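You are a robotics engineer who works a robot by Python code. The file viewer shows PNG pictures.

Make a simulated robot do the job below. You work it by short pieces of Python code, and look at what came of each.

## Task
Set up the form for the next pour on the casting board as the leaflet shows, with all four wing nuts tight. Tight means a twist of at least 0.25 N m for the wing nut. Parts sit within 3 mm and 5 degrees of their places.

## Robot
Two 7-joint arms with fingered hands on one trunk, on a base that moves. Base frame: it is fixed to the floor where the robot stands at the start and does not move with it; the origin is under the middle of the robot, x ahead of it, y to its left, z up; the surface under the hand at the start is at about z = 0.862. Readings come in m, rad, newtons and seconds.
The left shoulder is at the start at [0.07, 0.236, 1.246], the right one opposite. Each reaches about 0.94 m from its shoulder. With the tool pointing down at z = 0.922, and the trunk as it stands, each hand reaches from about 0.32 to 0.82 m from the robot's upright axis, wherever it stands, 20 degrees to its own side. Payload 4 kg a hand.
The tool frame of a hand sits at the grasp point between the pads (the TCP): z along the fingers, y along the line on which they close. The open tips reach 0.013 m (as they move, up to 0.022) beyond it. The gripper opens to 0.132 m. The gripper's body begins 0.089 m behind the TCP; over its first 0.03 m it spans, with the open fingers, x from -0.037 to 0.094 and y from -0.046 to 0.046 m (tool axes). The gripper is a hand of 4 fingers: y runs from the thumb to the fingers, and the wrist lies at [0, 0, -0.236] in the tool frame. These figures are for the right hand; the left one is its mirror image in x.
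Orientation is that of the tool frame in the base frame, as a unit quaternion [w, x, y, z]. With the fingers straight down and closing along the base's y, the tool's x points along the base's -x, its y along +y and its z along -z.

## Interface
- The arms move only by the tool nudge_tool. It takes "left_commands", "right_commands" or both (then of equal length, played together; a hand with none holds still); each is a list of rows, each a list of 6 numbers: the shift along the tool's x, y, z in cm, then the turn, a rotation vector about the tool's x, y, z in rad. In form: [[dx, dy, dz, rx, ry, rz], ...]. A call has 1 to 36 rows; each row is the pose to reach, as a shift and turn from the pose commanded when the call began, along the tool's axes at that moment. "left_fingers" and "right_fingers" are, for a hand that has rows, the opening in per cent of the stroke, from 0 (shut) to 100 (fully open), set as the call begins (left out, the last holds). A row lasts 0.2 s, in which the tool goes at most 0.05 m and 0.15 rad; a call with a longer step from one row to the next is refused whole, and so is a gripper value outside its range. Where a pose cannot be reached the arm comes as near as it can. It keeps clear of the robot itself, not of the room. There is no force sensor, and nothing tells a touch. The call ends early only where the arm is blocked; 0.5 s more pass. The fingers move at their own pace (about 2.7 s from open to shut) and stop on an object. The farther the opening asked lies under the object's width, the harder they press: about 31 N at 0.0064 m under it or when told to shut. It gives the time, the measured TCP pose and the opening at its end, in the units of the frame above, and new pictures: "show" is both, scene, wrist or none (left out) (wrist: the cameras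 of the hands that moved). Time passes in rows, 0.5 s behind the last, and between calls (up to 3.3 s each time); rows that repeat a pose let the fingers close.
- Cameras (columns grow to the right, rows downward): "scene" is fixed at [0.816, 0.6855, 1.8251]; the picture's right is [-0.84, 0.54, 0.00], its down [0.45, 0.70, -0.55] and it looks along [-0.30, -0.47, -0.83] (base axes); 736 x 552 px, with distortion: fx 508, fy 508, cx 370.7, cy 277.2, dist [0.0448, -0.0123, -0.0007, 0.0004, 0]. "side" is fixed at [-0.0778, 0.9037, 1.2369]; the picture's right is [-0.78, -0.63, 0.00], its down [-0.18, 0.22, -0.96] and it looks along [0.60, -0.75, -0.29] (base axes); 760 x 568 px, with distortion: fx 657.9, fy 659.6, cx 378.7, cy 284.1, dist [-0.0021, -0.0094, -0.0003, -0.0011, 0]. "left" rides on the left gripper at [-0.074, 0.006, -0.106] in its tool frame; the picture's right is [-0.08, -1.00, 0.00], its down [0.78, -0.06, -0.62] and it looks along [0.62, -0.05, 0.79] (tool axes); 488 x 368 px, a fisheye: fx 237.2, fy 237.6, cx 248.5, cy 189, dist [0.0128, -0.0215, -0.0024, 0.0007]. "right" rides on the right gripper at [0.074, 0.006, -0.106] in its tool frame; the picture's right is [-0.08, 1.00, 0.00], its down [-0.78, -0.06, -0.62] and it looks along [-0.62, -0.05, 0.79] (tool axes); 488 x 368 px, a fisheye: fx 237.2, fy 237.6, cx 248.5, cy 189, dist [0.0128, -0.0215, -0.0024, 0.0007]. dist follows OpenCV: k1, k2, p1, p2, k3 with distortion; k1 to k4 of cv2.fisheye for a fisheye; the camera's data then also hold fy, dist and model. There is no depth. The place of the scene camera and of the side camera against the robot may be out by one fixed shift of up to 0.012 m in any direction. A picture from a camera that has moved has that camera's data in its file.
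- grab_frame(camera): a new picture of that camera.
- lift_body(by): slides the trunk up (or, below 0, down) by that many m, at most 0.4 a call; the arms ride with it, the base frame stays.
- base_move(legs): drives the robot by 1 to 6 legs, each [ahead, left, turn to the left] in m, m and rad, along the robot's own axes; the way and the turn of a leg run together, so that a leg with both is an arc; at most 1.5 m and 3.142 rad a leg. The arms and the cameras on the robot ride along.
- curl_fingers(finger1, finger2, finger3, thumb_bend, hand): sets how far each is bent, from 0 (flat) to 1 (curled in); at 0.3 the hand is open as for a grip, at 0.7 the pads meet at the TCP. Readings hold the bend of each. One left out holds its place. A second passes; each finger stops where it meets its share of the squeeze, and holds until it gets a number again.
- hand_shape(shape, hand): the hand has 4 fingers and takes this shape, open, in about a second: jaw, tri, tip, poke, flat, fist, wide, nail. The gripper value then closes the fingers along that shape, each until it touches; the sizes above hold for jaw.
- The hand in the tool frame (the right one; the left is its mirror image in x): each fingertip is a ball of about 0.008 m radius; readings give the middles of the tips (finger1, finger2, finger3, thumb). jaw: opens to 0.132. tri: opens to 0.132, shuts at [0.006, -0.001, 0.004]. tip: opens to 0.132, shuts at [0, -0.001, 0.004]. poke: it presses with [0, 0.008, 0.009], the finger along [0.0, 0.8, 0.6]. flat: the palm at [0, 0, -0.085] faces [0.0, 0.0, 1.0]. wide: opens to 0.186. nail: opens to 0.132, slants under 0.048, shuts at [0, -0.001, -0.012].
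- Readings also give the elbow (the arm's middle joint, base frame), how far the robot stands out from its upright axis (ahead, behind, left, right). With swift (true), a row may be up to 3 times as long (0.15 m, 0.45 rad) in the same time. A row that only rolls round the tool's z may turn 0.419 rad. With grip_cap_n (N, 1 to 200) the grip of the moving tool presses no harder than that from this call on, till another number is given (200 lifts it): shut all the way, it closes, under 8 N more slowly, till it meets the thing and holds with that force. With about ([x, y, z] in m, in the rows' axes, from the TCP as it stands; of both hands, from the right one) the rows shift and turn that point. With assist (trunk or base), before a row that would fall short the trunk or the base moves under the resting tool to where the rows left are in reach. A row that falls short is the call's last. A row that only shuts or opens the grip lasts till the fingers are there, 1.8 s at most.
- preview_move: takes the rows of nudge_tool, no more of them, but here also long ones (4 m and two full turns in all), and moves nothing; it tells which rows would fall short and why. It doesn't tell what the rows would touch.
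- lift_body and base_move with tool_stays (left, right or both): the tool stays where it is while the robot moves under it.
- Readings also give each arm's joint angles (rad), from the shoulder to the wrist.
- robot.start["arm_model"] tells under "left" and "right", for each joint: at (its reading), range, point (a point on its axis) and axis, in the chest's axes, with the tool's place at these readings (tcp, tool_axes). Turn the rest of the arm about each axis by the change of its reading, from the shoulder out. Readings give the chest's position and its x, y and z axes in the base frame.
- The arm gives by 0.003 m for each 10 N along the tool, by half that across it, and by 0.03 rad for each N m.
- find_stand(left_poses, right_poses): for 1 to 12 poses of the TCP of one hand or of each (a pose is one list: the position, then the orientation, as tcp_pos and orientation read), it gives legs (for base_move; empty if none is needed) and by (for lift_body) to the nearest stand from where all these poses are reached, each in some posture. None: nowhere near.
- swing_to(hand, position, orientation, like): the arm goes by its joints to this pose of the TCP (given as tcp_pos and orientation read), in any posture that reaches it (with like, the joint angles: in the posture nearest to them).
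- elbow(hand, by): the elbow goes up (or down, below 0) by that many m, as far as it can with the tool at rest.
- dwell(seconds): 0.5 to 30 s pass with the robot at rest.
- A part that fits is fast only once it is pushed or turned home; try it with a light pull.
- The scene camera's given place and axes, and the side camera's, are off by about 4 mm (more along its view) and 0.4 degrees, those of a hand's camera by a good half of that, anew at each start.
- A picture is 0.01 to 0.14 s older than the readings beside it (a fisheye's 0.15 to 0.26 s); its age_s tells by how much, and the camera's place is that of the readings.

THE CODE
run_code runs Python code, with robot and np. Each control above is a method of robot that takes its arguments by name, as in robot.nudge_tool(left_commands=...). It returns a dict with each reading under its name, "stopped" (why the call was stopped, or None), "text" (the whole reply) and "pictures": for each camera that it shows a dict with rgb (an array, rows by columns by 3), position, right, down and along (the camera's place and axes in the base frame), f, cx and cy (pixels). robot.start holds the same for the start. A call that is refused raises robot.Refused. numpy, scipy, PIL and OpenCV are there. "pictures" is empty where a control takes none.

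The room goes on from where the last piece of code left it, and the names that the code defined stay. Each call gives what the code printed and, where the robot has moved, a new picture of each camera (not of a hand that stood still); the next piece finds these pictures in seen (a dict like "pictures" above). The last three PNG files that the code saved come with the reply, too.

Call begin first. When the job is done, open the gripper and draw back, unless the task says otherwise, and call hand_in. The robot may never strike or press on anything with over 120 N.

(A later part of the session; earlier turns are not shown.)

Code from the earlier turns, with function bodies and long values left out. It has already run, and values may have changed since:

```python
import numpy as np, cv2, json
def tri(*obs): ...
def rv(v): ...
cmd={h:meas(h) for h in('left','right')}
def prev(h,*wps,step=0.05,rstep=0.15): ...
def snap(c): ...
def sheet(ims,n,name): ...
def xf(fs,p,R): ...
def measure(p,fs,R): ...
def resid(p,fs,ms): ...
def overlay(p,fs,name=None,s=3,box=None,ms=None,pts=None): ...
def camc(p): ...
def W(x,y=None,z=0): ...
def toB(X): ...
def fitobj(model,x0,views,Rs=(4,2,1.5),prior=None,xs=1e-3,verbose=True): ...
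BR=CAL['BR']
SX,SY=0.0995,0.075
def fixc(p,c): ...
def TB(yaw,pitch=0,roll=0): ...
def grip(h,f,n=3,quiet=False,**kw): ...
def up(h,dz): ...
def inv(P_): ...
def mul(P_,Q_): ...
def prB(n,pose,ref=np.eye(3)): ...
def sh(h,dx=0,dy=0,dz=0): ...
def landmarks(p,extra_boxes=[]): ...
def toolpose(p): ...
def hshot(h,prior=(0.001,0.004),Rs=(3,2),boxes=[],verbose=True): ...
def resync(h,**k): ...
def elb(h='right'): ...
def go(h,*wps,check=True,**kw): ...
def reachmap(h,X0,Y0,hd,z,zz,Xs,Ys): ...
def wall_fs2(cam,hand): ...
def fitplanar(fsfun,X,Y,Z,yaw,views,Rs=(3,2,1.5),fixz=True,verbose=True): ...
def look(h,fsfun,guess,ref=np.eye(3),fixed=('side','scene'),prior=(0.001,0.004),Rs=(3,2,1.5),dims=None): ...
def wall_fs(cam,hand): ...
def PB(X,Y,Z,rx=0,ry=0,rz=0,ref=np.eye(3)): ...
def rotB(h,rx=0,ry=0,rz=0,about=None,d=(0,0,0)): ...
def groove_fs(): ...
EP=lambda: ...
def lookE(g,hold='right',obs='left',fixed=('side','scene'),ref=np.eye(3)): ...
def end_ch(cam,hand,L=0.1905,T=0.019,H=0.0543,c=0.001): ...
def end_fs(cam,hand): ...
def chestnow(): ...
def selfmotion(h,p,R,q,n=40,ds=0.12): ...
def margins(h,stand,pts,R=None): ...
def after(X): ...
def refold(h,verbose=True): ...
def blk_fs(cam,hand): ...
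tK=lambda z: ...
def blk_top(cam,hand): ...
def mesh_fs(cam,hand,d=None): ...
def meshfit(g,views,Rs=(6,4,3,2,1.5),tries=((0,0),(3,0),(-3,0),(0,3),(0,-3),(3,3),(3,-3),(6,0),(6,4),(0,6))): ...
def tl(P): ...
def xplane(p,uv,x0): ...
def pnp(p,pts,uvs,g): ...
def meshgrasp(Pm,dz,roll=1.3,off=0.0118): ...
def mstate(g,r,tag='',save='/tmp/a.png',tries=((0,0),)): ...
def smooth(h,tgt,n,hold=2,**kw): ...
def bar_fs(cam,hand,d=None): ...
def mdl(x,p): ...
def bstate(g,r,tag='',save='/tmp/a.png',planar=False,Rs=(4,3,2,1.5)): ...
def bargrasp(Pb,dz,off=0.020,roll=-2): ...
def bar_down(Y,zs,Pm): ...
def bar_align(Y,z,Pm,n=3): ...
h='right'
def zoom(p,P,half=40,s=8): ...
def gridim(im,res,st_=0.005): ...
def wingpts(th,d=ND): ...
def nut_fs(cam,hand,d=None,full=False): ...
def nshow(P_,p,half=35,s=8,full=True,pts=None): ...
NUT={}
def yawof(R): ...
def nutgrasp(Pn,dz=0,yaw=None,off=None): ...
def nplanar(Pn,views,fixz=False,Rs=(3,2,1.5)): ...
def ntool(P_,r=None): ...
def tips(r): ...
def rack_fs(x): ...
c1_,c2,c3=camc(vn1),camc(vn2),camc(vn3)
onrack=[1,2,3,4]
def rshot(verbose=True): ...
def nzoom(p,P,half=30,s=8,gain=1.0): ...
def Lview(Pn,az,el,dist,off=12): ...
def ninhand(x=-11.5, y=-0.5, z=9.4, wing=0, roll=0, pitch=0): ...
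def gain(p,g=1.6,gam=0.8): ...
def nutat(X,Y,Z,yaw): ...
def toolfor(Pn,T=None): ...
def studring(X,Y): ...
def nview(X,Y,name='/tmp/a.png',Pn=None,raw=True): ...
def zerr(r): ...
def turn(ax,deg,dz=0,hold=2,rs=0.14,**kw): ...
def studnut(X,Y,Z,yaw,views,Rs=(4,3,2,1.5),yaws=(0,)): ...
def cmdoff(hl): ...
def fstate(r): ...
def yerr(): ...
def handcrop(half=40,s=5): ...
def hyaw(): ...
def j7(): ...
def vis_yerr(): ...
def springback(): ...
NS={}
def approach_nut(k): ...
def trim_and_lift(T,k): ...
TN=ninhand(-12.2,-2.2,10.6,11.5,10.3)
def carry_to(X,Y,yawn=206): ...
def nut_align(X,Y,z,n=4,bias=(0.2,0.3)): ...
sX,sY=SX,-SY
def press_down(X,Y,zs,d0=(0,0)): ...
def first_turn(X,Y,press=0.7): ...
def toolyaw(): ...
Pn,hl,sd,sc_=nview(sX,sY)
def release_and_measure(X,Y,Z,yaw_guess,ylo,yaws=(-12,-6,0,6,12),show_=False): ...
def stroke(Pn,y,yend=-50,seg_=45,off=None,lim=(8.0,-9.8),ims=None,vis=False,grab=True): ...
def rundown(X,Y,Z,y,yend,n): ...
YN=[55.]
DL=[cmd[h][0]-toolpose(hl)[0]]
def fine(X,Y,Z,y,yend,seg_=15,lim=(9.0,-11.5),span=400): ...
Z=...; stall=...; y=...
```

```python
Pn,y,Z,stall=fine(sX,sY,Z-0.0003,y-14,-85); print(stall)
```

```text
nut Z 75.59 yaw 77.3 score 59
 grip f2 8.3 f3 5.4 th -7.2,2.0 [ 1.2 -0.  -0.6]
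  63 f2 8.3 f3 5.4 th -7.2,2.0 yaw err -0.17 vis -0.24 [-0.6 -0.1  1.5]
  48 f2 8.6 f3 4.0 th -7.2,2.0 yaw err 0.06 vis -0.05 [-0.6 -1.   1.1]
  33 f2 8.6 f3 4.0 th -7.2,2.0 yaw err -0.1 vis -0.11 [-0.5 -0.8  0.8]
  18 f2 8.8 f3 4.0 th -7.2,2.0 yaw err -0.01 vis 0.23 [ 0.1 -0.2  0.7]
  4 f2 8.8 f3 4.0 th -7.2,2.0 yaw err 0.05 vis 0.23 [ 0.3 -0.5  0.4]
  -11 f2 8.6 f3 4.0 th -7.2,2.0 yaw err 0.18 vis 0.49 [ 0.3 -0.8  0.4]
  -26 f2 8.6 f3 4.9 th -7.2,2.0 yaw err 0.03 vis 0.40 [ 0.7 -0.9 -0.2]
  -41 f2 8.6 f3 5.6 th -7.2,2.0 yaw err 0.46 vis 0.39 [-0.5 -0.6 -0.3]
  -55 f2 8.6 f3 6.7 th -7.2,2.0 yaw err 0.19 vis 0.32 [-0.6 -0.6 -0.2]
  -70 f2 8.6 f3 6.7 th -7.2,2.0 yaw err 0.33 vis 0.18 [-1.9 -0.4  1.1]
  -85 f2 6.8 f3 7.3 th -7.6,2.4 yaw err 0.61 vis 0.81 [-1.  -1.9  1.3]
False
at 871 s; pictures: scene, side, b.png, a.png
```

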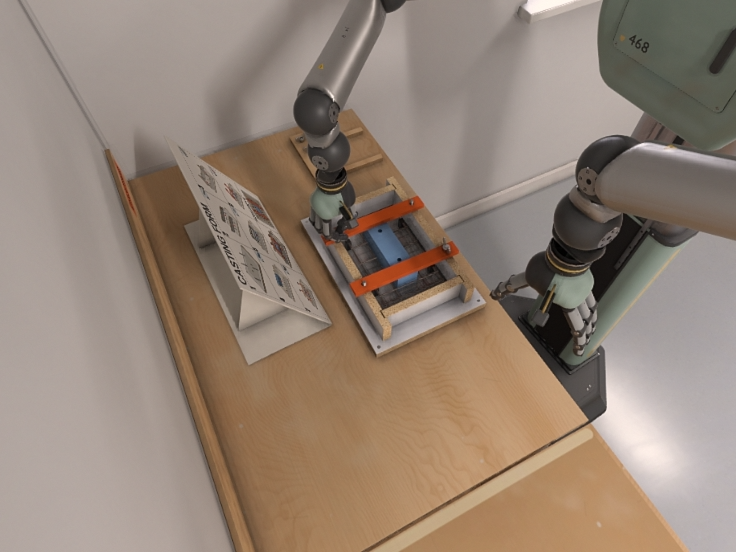

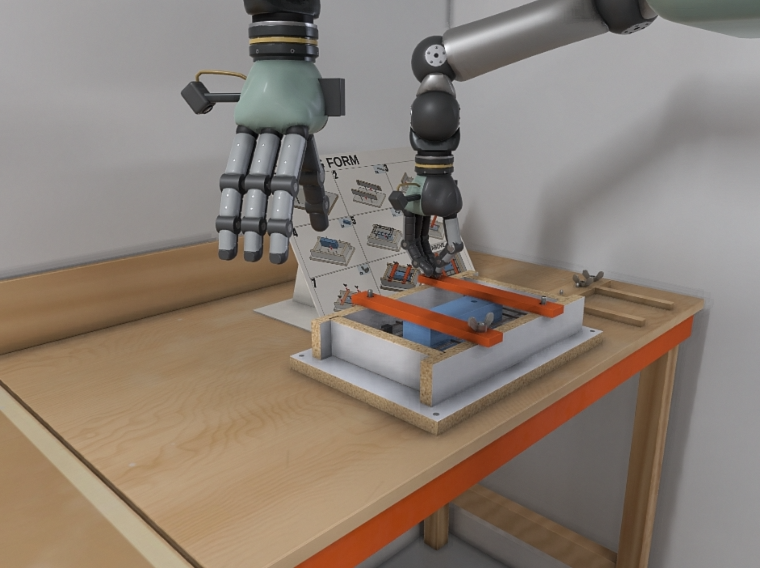

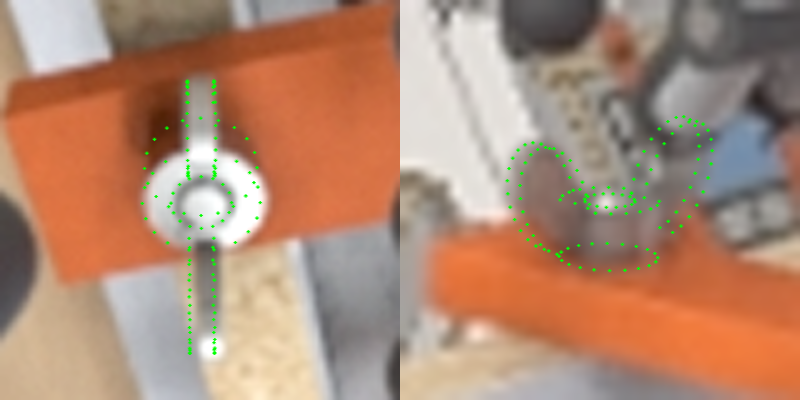

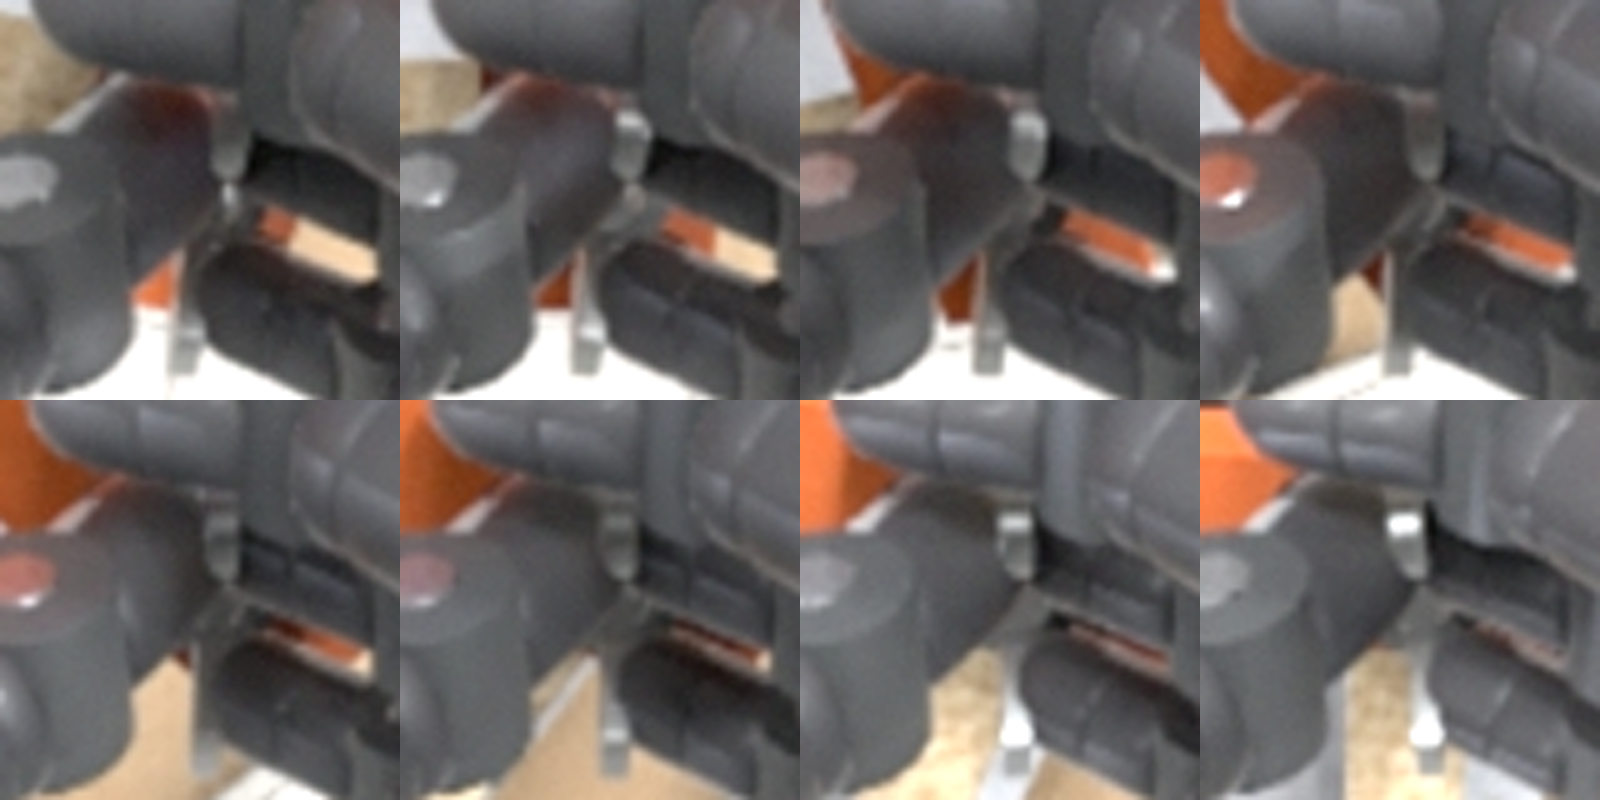

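```python
print(j7()); ims=[]
y,stall,AX=stroke(Pn,y,yend=y-30,seg_=10,vis=True,lim=(9.8,-12),ims=ims,grab=False); sheet(ims,3,'/tmp/a.png'); print(stall,j7())
springback()
Pn,y=release_and_measure(sX,sY,Z-0.0005,y+8,30,show_=True)
```

```text
2.171
  -95 f2 6.8 f3 7.3 th -7.6,2.4 yaw err 0.64 vis 0.71 [-1.6 -1.6  1.7]
  -105 f2 6.8 f3 9.1 th -7.6,2.4 yaw err 0.66 vis 1.13 [ 1.5 -0.  -0.9]
  -115 f2 6.2 f3 9.1 th -8.8,2.5 yaw err 0.87 vis 1.25 [ 1.9 -0.  -1.1]
False 2.655
spring-back rot [ 0.2  -0.25  1.04] -> ~0.61 Nm shift(tool) [ 1.7  0.1 -2.7] j7 2.655 2.663 read [-0.11  0.2   0.73]
nut Z 75.07 yaw 61.3 score 59
at 885 s; pictures: scene, right, side, a.png, b.png
```

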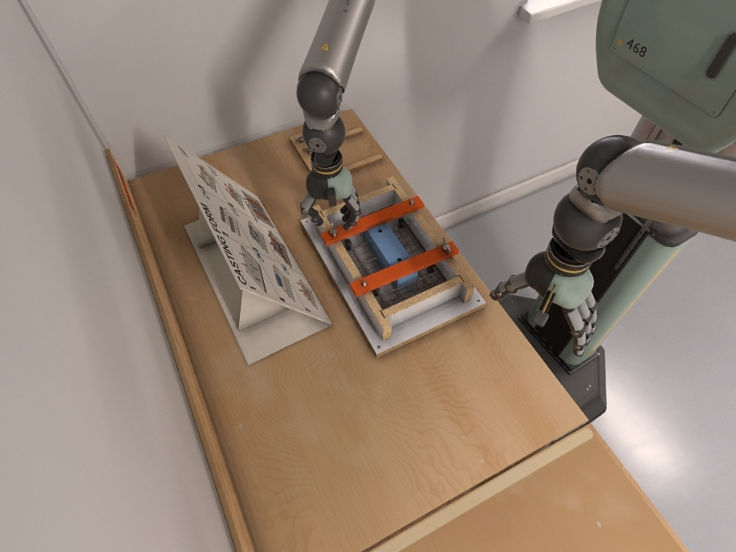

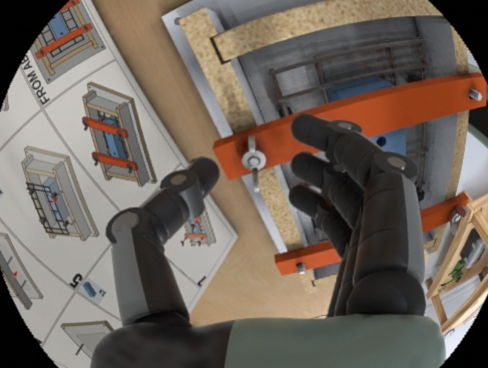

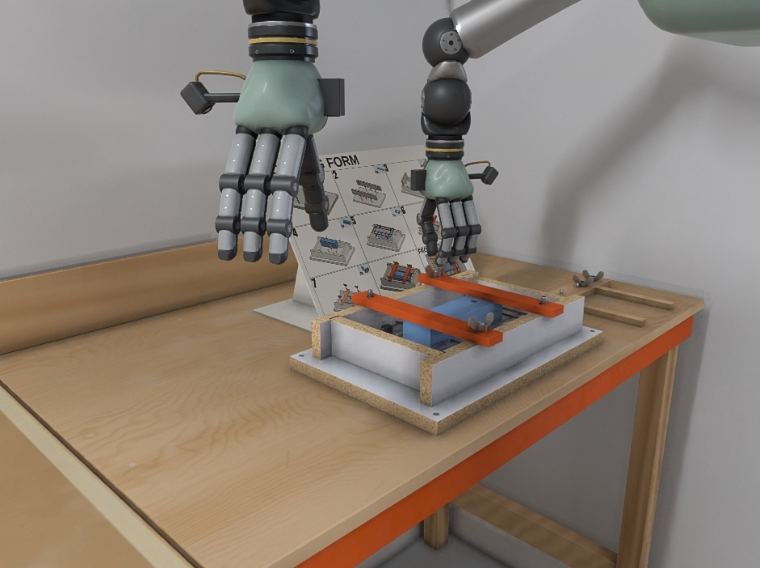

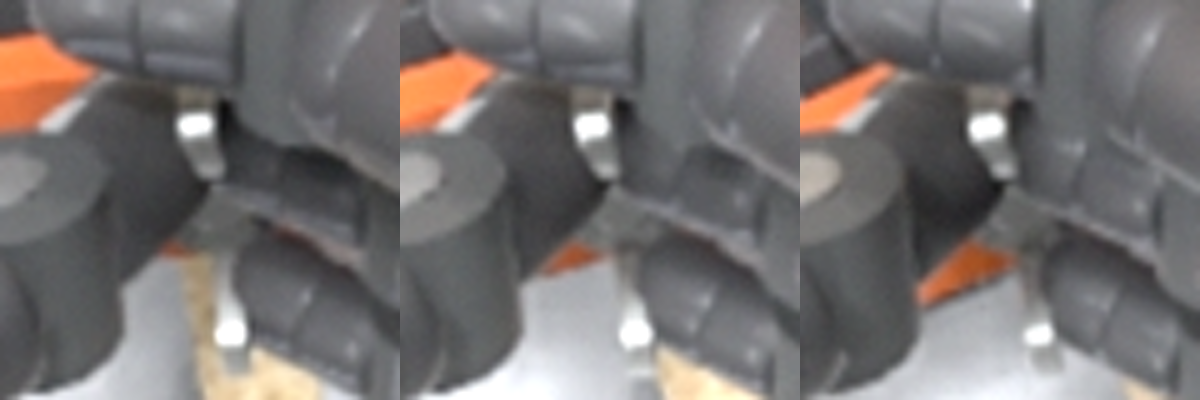

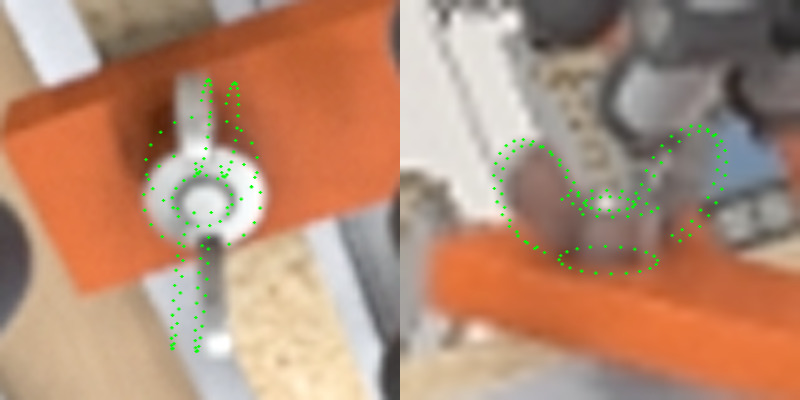

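```python
def studnut(X,Y,Z,yaw,views,Rs=(3,2,1.5),yaws=(0,)):
    best=None
    def mdl(x,p): return xf(nut_fs(0,0),W(X,Y,x[0]),BR@rv([0,0,x[1]]))
    for dy in np.arange(min(yaws)-4,max(yaws)+4.1,4):
        x=fitobj(mdl,[Z,np.radians(yaw+dy)],views,Rs=Rs,verbose=False)
        p=views[0]; fs=mdl(x,p)[2:]; sc=(np.abs(resid(p,fs,measure(p,fs,1.5)))<0.8).sum()
        if best is None or sc>best[0]: best=(sc,x)
    x=best[1]; print('nut Z',round(x[0]*1000,2),'yaw',round(np.degrees(x[1]),1),'score',best[0]); return nutat(X,Y,x[0],np.degrees(x[1]))
hl=hshot(h); Pn=studnut(sX,sY,0.075,73,[hl,fixc(snap('side'),'side')],yaws=(-12,12)); NS[(1,-1)]=(Pn,yawof(Pn[1]))
YN=[40.]
Pn=NUT[3]; c=toB(cmd[h][0]); y0=toolyaw(); g=nutgrasp(Pn,0.03)
go(h,(W(c[0],c[1],0.15),TB(y0)),(W(0.03,-0.22,0.14),TB(30)),(W(0.075,-0.41,0.06),TB(9)),f=16,step=0.035,hold=3); elb()
pa_=rshot()
r=go(h,(W(0.02,-0.415,0.055),TB(9)),g,step=0.02,hold=3); elb()
pb_=rshot()
Pp=W(0.0215,-0.403,0.002)
za,ba=zoom(gain(pa_,1.3),Pp,25,10); zb,bb=zoom(gain(pb_,1.3),Pp,25,10); zc,bc=zoom(gain(c3,1.3),Pp,25,10); print(ba,bb,bc)
sheet([za,zb,zc],3,'/tmp/a.png')
```

```text
559 (198, 0.28157226272666114) [-1.7 -0.7 -0. ] [ 0.38 -0.26  0.2 ]
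nut Z 74.67 yaw 76.5 score 23
t=888.6 right: p=[ 0.4434 -0.2752  0.9299] err_mm=[-2.1  0.2  1. ] rot_err=[0.11 0.   0.05] w=0.0205 elbow=[0.2197, -0.1583, 1.3868] q=[1.347, 1.047, -2.053, 0.881, -0.951, 0.316, -0.103] chestz=1.4452
   elbow B [-0.1611 -0.3156  0.5179] gap 0.18
561 (142, 0.1509341946605523) [-0.2  2.7  0.1] [-0.24  0.05  0.24]
t=890.1 right: p=[ 0.3747 -0.2738  0.9114] err_mm=[-1.5  1.5 -0.1] rot_err=[0.11 0.12 0.23] w=0.0205 elbow=[0.1562, -0.1915, 1.3941] q=[1.302, 1.246, -2.018, 1.152, -0.883, 0.185, -0.077] chestz=1.4452
   elbow B [-0.2211 -0.3548  0.5252] gap 0.141
562 (141, 0.22145692290508384) [ 0.   1.  -0.3] [-0.06  0.18  0.5 ]
(242, 35, 292, 85) (243, 136, 293, 186) (215, 202, 265, 252)
at 890 s; pictures: scene, right, side, a.png
```

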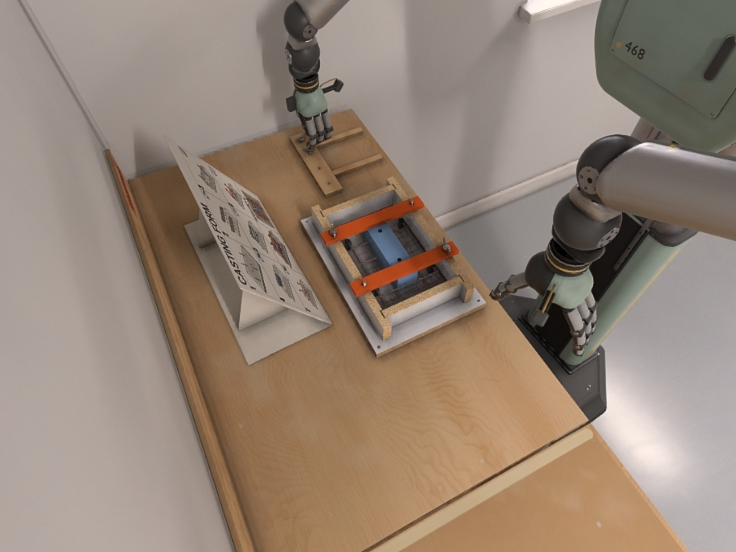

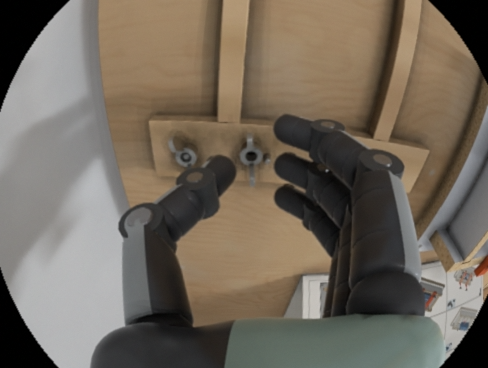

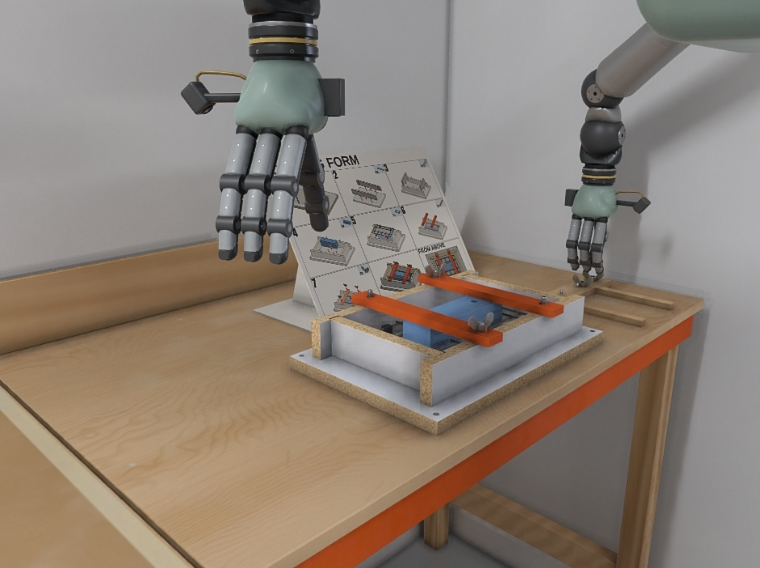

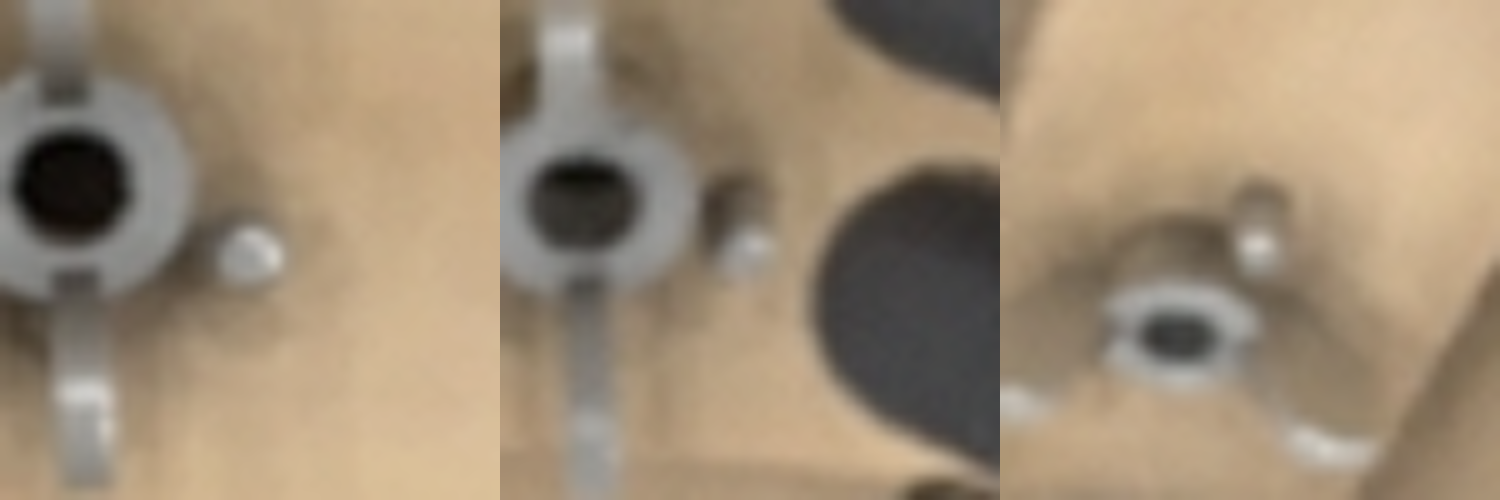

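```python
f_=lambda b,u,v:(b[0]+u/10-.45,b[1]+v/10-.45)
Pg,e=tri((pa_,f_(ba,248,256)),(pb_,f_(bb,745-500,252)),(c3,f_(bc,257,250))); print('peg',np.round(toB(Pg)*1000,1),e)
Ph,e=tri((pa_,f_(ba,72,187)),(pb_,f_(bb,83,206)),(c3,f_(bc,178,335))); print('hub',np.round(toB(Ph)*1000,1),e)
P_=nplanar(NUT[3],[pa_,pb_]); prB('nut3',P_); NUT[3]=P_; print('peg in nut frame',np.round(1000*P_[1].T@(Pg-Ph),1))
P_=nplanar(NUT[4],[pa_,pb_]); prB('nut4',P_)
```

```text
peg [  21.7 -403.3    1.4] [[-0.2, -0.2], [0.1, 0.0], [0.2, 0.0]]
hub [  17.8 -415.4    3.3] [[-0.2, -0.2], [0.2, 0.1], [0.1, -0.0]]
fit [(34, 0.23), (35, 0.22)]
nut3 [  18.24 -415.38    2.  ] rot(B) [0.   0.   8.13]
peg in nut frame [ 5.5 11.5 -1.9]
fit [(56, 0.3), (44, 0.28)]
nut4 [  22.32 -463.06    2.73] rot(B) [ 0.    0.   22.88]
at 890 s; pictures: none, as the robot has not moved
```

```python
NUT[3]=nutat(0.0178,-0.4154,0.0034,8.2)
def settle_on(k,want,hl):
    P_=nplanar(NUT[k],[hl],fixz=True); dl=cmd[h][0]-toolpose(hl)[0]
    g=nutgrasp(P_,0.0,off=want); r=go(h,(g[0]+dl*0.6+[0,0,0.008],g[1]),(g[0]+dl*0.6+[0,0,0.001],g[1]),step=0.006,hold=3,quiet=True)
    for i in range(4):
        hl=rshot(False); P_=nplanar(NUT[k],[hl],fixz=True); tp=toolpose(hl); T=mul(inv(tp),P_); print('nut in tool',np.round(1000*T[0],1))
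        e=T[0]-want
        if np.linalg.norm(e)<0.0007 or i==3: break
        r=go(h,(cmd[h][0]+cmd[h][1]@e*0.7,cmd[h][1]),hold=2,quiet=True)
    return T
def close_and_lift():
    r=grip(h,0,n=10,grip_cap_n=6); i0=handcrop(40,6)
    r=go(h,up(h,0.014),step=0.003,quiet=True)
    r=go(h,up(h,0.04),step=0.01,hold=2); print(fstate(r))
    v=snap(h); hc=camc(v); P_=mul(cmd[h],TN)
    sheet([i0,nshow(P_,gain(hc),40,6),zoom(gain(hc),P_[0],40,6)[0]],3,'/tmp/a.png')
    return hc
T=settle_on(3,np.array([-0.0112,-0.0007,0.0108]),pb_)
hcN=close_and_lift()
```

```text
fit [(32, 0.2)]
fit [(20, 0.19)]
nut in tool [-11.2  -1.1  11.5]
fit [(35, 0.15)]
nut in tool [-10.6  -0.7  10.8]
w 0.0004 [[0.023, 0.0051, 0.0042], [-0.0002, 0.0092, 0.006], [-0.0234, 0.011, 0.0048], [0.0004, -0.0084, 0.0032]] [0.72, 0.69, 0.68, 0.71]
t=898.8 right: p=[ 0.3749 -0.2754  0.9374] err_mm=[-1.7  0.9 -0.5] rot_err=[ 0.34  0.12 -0.07] w=0.0009 elbow=[0.1447, -0.1954, 1.4076] q=[1.351, 1.292, -1.977, 1.197, -0.969, 0.157, -0.084] chestz=1.4452
f2 7.3 f3 7.3 th -8.8,3.4
at 899 s; pictures: scene, right, side, a.png
```

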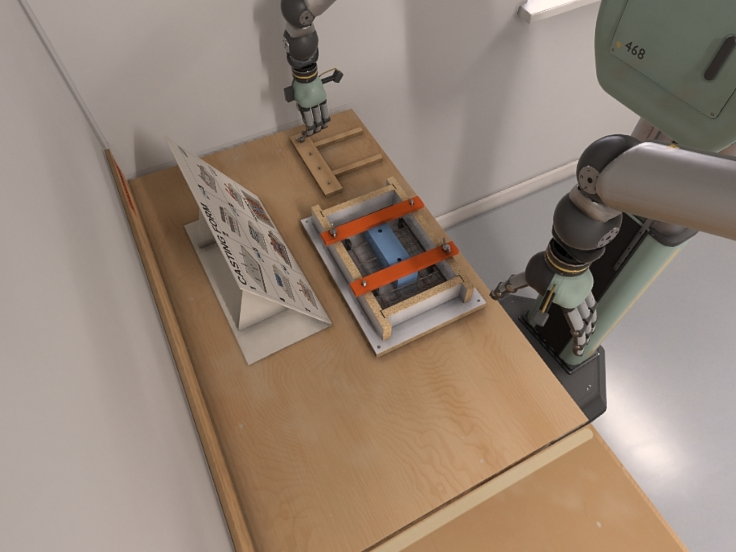

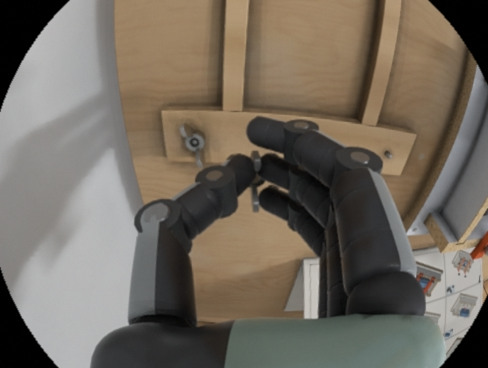

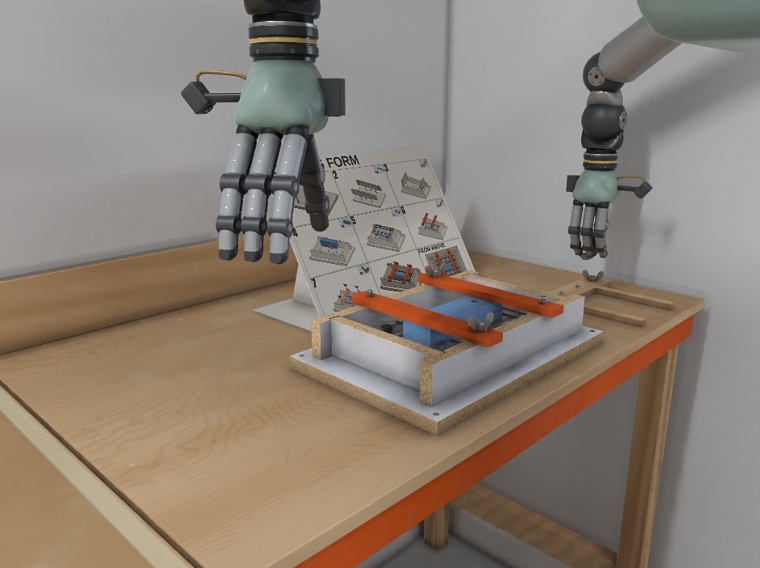

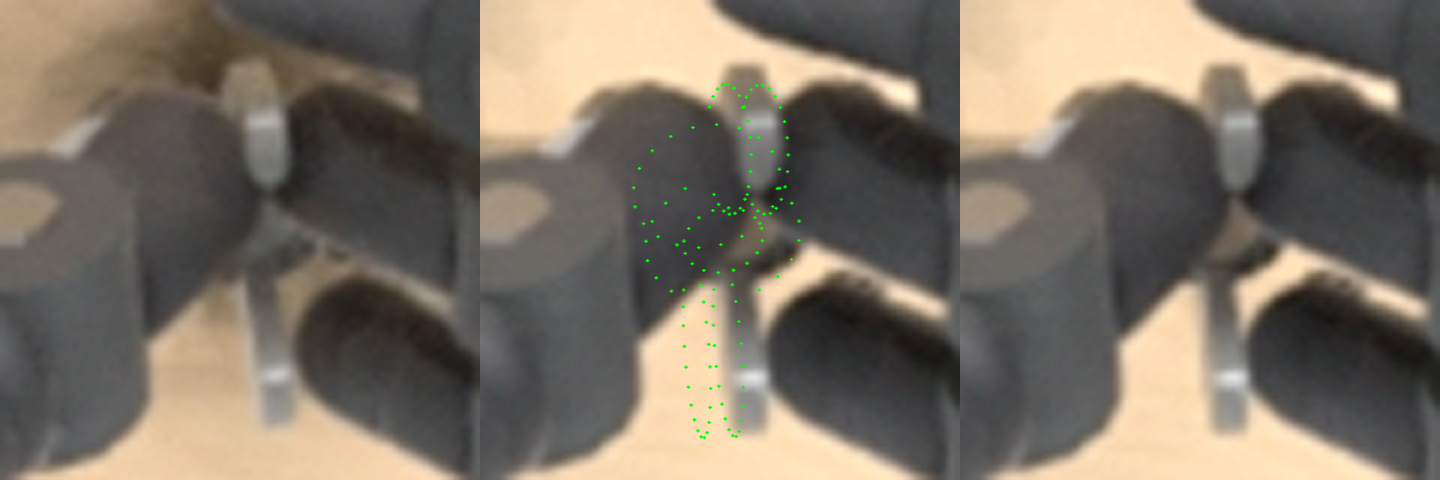

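```python
onrack.remove(3)
tN=cmd[h]; ims=[]
for a in [(-11.2,-1.0,12.0,2,4),(-11.2,-1.6,12.0,2,7),(-11.2,-2.1,12.0,2,10)]:
    q=gain(hcN); b=(212,140,292,220); ims.append(overlay(q,xf(nut_fs(0,0,full=True),*mul(tN,ninhand(*a))),None,6,b))
sheet(ims,3,'/tmp/a.png')
```

```text
at 899 s; pictures: a.png
```

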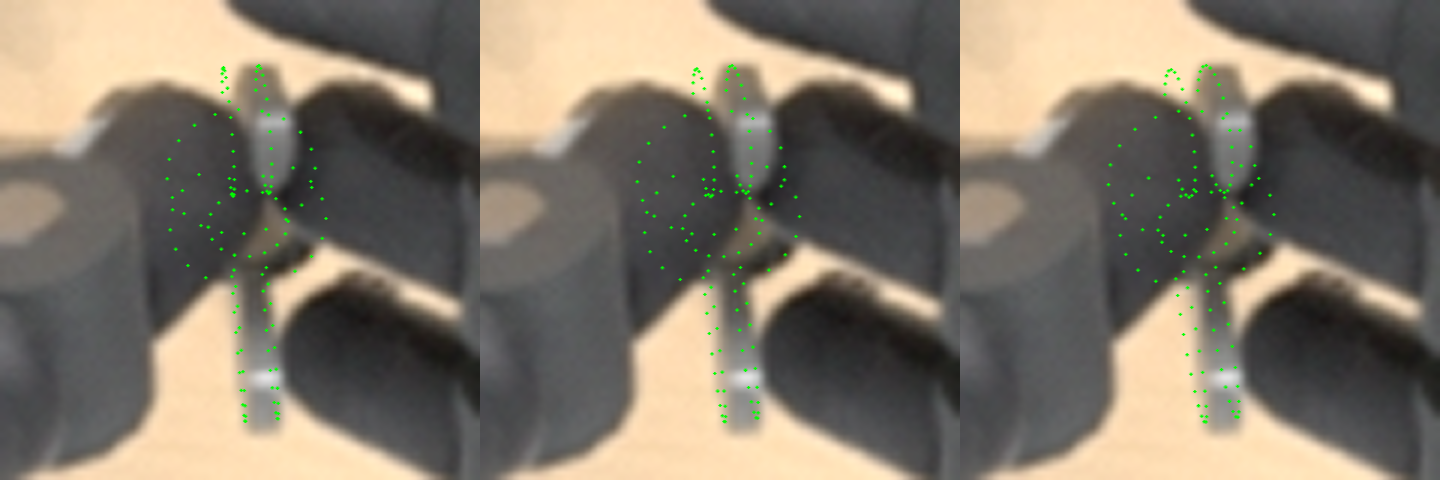

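```python
TN=ninhand(-11.4,-1.2,11.9,4.5,10.5)
sX,sY=SX,SY
def carry_to(X,Y,yawn=206):
    c=toB(cmd[h][0]); y0=toolyaw()
    wps=[(W(c[0],c[1]+0.04,0.13),TB(y0+5)),(W(0.0,-0.17,0.145),TB(80)),toolfor(nutat(X,Y,0.135,160)),toolfor(nutat(X,Y,0.098,yawn))]
    t=prev(h,*wps[:2])['text']; assert 'every row' in t,t
    go(h,*wps[:2],step=0.025,rstep=0.12,quiet=True); elb()
    r=go(h,*wps[2:],step=0.02,rstep=0.12,hold=3); print(fstate(r)); elb()
carry_to(sX,sY); YN=[72.]
e=nut_align(sX,sY,91)
Pn,hl,sd,sc_=nview(sX,sY)
```

```text
elbow B [-0.2042 -0.3464  0.5535] gap 0.15
t=907.5 right: p=[0.5271 0.2122 0.9778] err_mm=[-0.3  1.6 -0.8] rot_err=[ 0.04  0.19 -0.09] w=0.001 elbow=[0.3703, 0.055, 1.4266] q=[1.557, 0.281, -2.084, 1.414, -1.187, -0.065, -2.429] chestz=1.4454
f2 7.3 f3 7.3 th -8.8,3.4
   elbow B [-0.0321 -0.0886  0.5577] gap 0.407
 off [-0.73  2.    5.33] (218, 0.20279710223719286)
 off [-0.89 -0.53  0.73] (218, 0.21953937892776348)
 off [ 0.36  0.07 -0.17] (200, 0.2191421898414988)
570 (204, 0.21579225135677355) [ 0.5  1.3 -2.2] [ 0.02  0.4  -0.11]
nut [100.07  75.41  90.78] rot(B) [-0.02  0.4  -0.  ]
 yaw -154.1 off [0.57 0.41]
at 910 s; pictures: scene, right, side, a.png
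```

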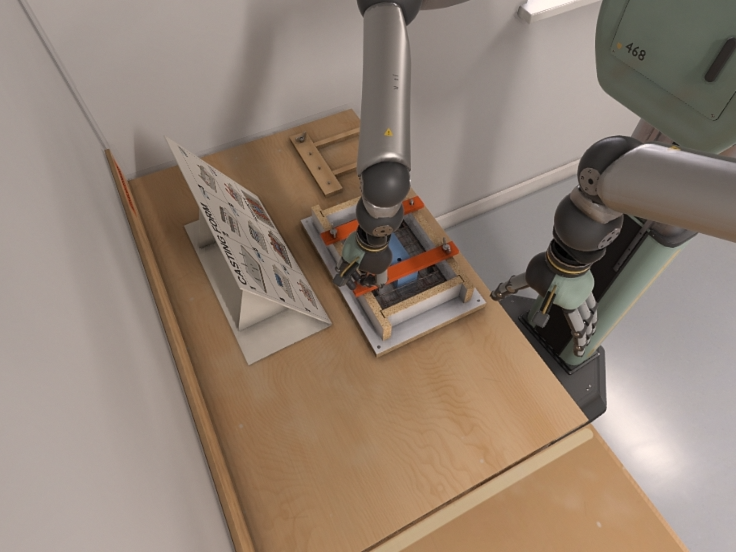

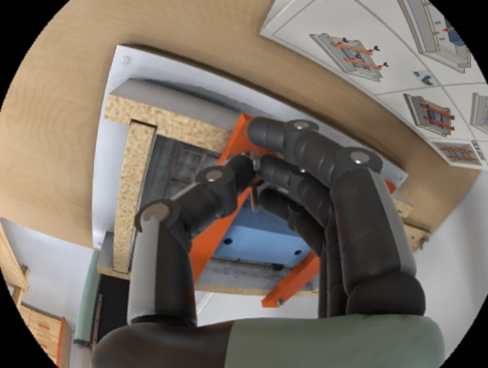

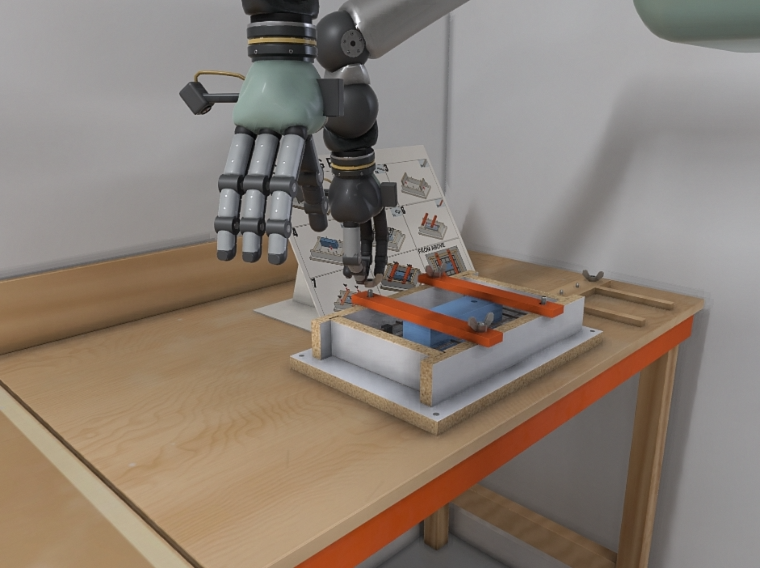

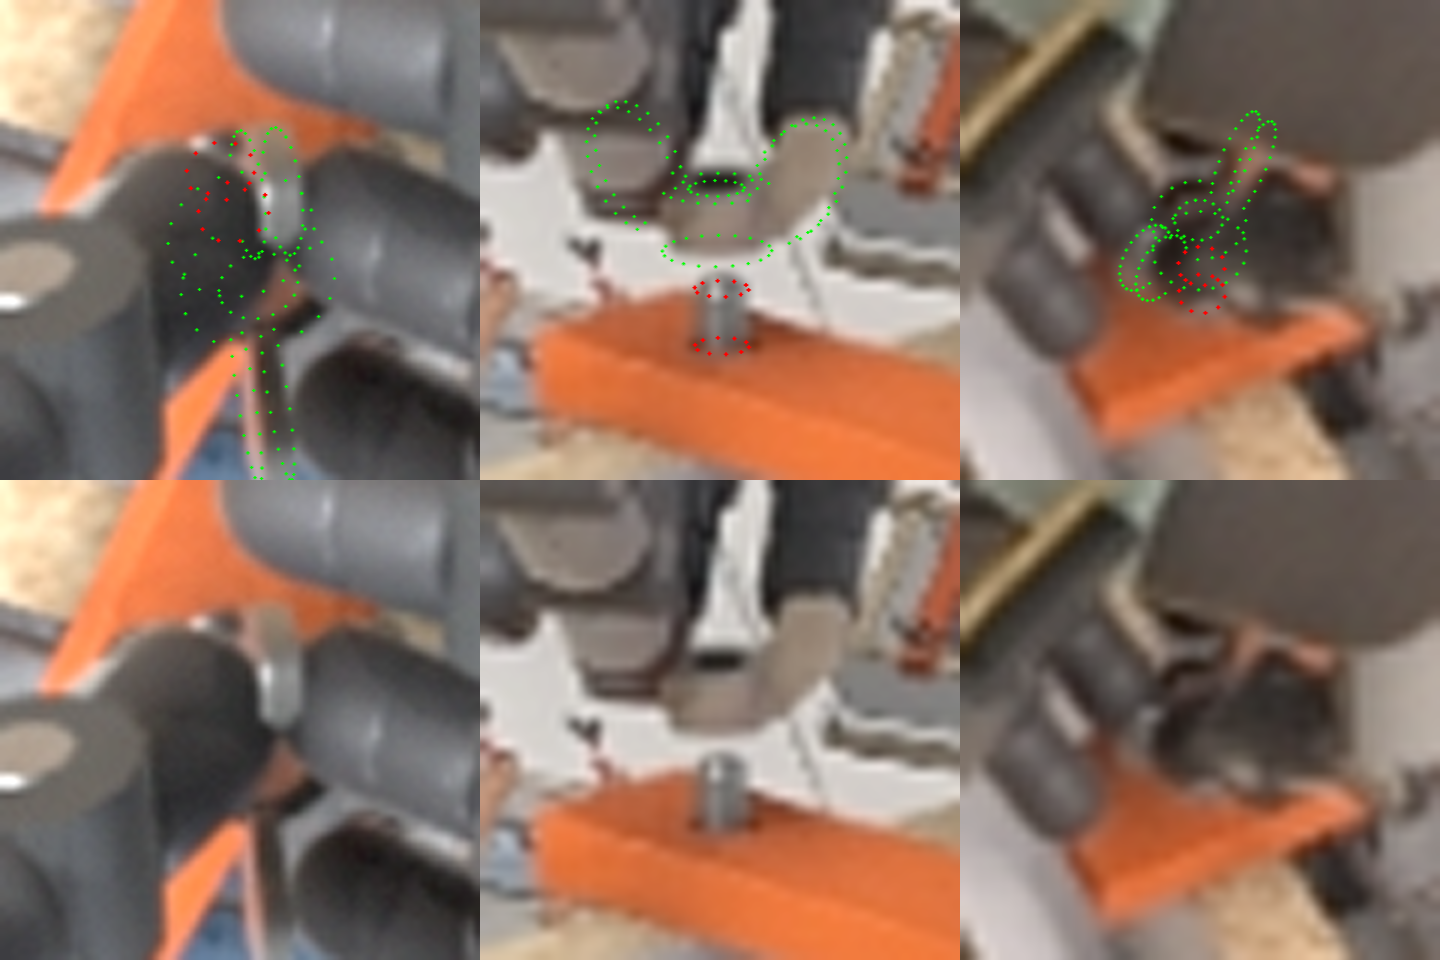

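```python
z=press_down(sX,sY,[87,85,83,81.5,80.3],d0=(-0.25,-0.25))
Pn,hl,sd,sc_=nview(sX,sY)
```

```text
87 off [-1.29 -0.46  0.8 ] f2 7.3 f3 7.3 th -8.8,3.4
85 off [-1.04 -0.07  0.23] f2 7.3 f3 7.3 th -8.8,3.4
83 off [-0.02  0.47  0.59] f2 7.3 f3 7.3 th -8.8,3.4
81.5 off [-0.7   0.41 -0.42] f2 7.3 f3 7.3 th -8.8,3.4
80.3 off [-0.55 -0.28 -0.3 ] f2 7.3 f3 7.3 th -8.8,3.4
579 (208, 0.2159448518617281) [-0.3  0.7 -2.6] [ 0.11  0.44 -0.17]
nut [98.95 74.68 79.93] rot(B) [ 0.07  0.45 -0.  ]
 yaw -154.2 off [-0.55 -0.32]
at 915 s; pictures: scene, right, side, a.png
```

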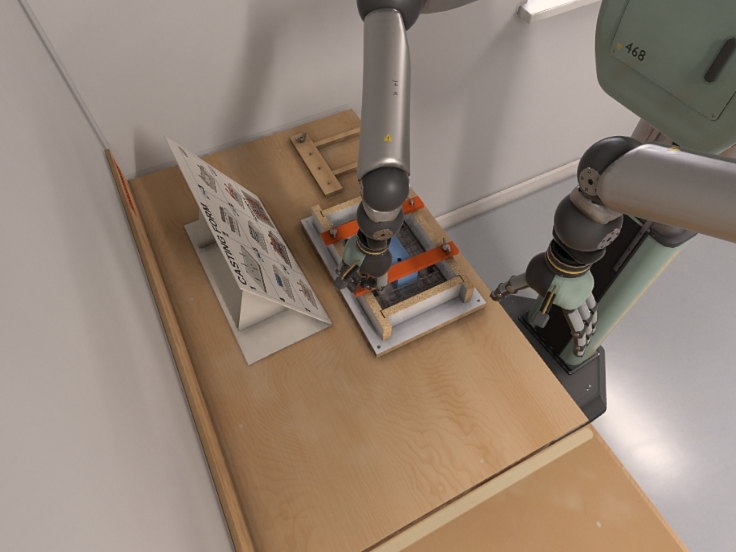

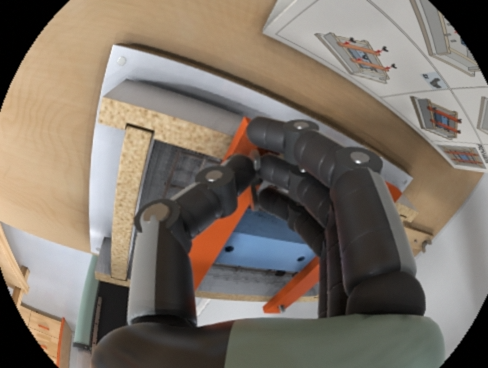

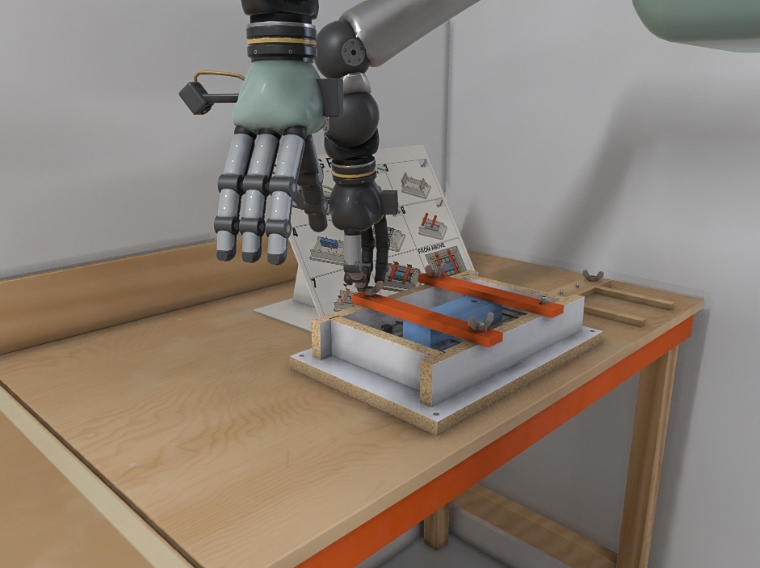

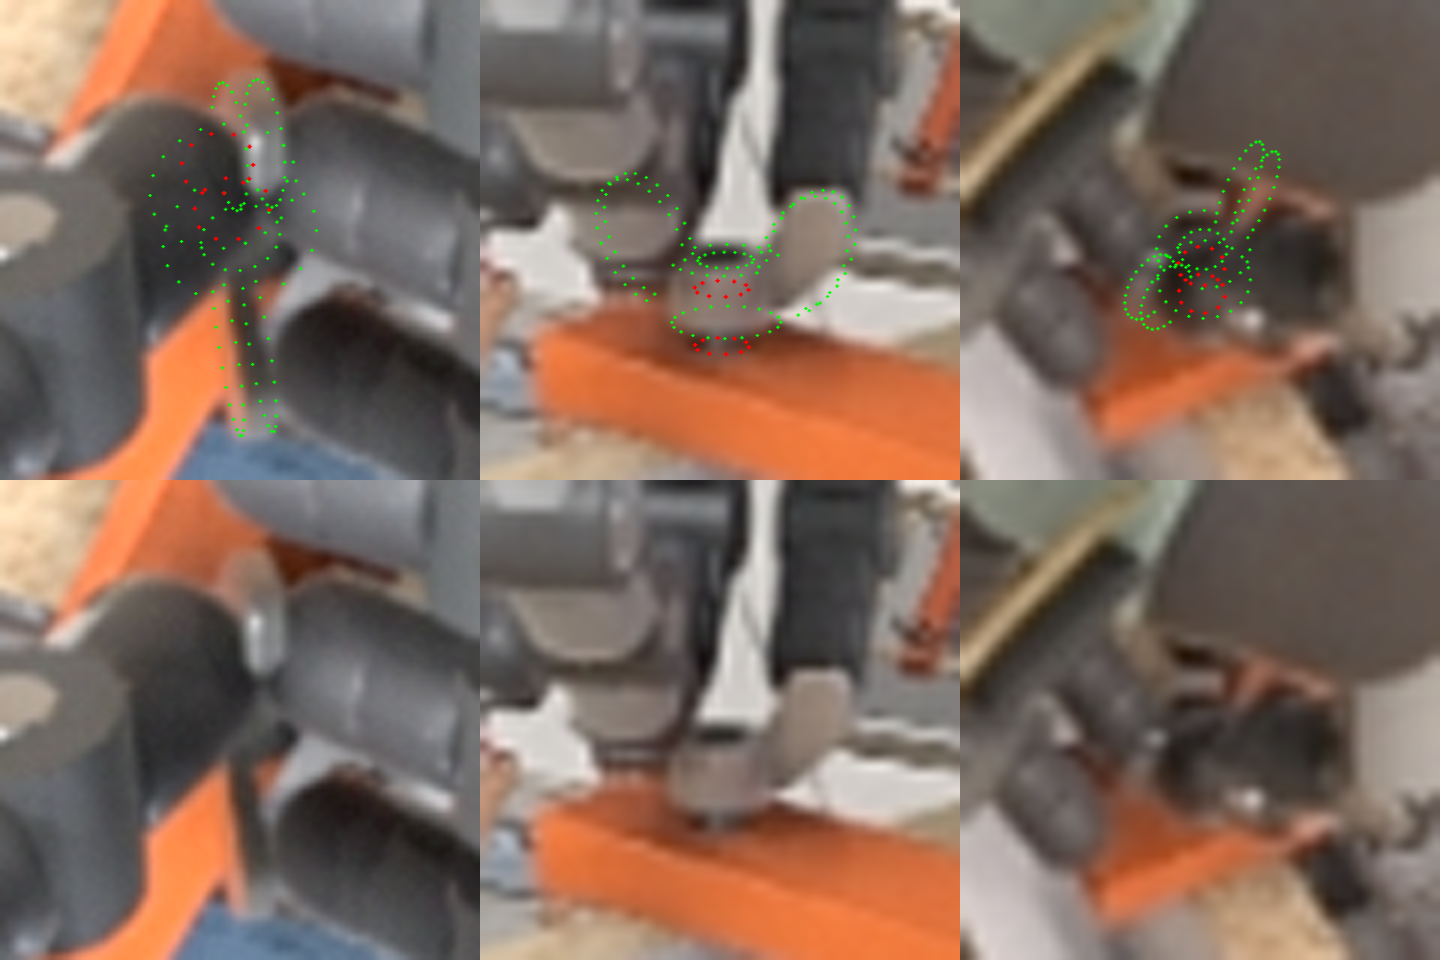

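```python
y=first_turn(sX,sY,press=1.4); y=toolyaw()-4.5; print(y, toolyaw()+np.degrees(j7())); elb()
Pn,hl,sd,sc_=nview(sX,sY)
```

```text
turn 278
f2 7.3 f3 7.3 th -8.8,3.4 j7 -1.094
cmdZ nut 80.3 vis-cmd [-1.1  0.1 -0.2] read-cmd [-0.3  0.4  0.4] w 0.0007 [[7.3, 5.2], [7.3, 4.8], [-8.8, 3.4]]
f2 7.3 f3 8.8 th -8.8,3.4 j7 0.447
cmdZ nut 79.9 vis-cmd [-0.7 -0.3 -0.9] read-cmd [-1.1  2.9 -0.2] w 0.0013 [[7.3, 5.2], [8.8, 5.2], [-8.8, 3.4]]
f2 7.3 f3 10.3 th -8.8,3.4 j7 2.142
cmdZ nut 79.6 vis-cmd [-1.5  1.1 -2.3] read-cmd [-2.   0.5 -1. ] w 0.0012 [[7.3, 5.2], [10.3, 4.9], [-8.8, 3.4]]
rise on 3.5 mm pull 1.24 f2 7.1 f3 10.3 th -8.8,3.4
-71.67310285581414 55.611752640721264
   elbow B [-0.0874 -0.1833  0.4436] gap 0.313
587 (152, 0.2964018669608681) [-0.5  1.5 -3. ] [-0.26  0.65  0.24]
nut [98.78 74.7  77.95] rot(B) [-0.33  0.62 -0.  ]
 yaw -71.4 off [-0.72 -0.3 ]
at 925 s; pictures: scene, right, side, a.png
```

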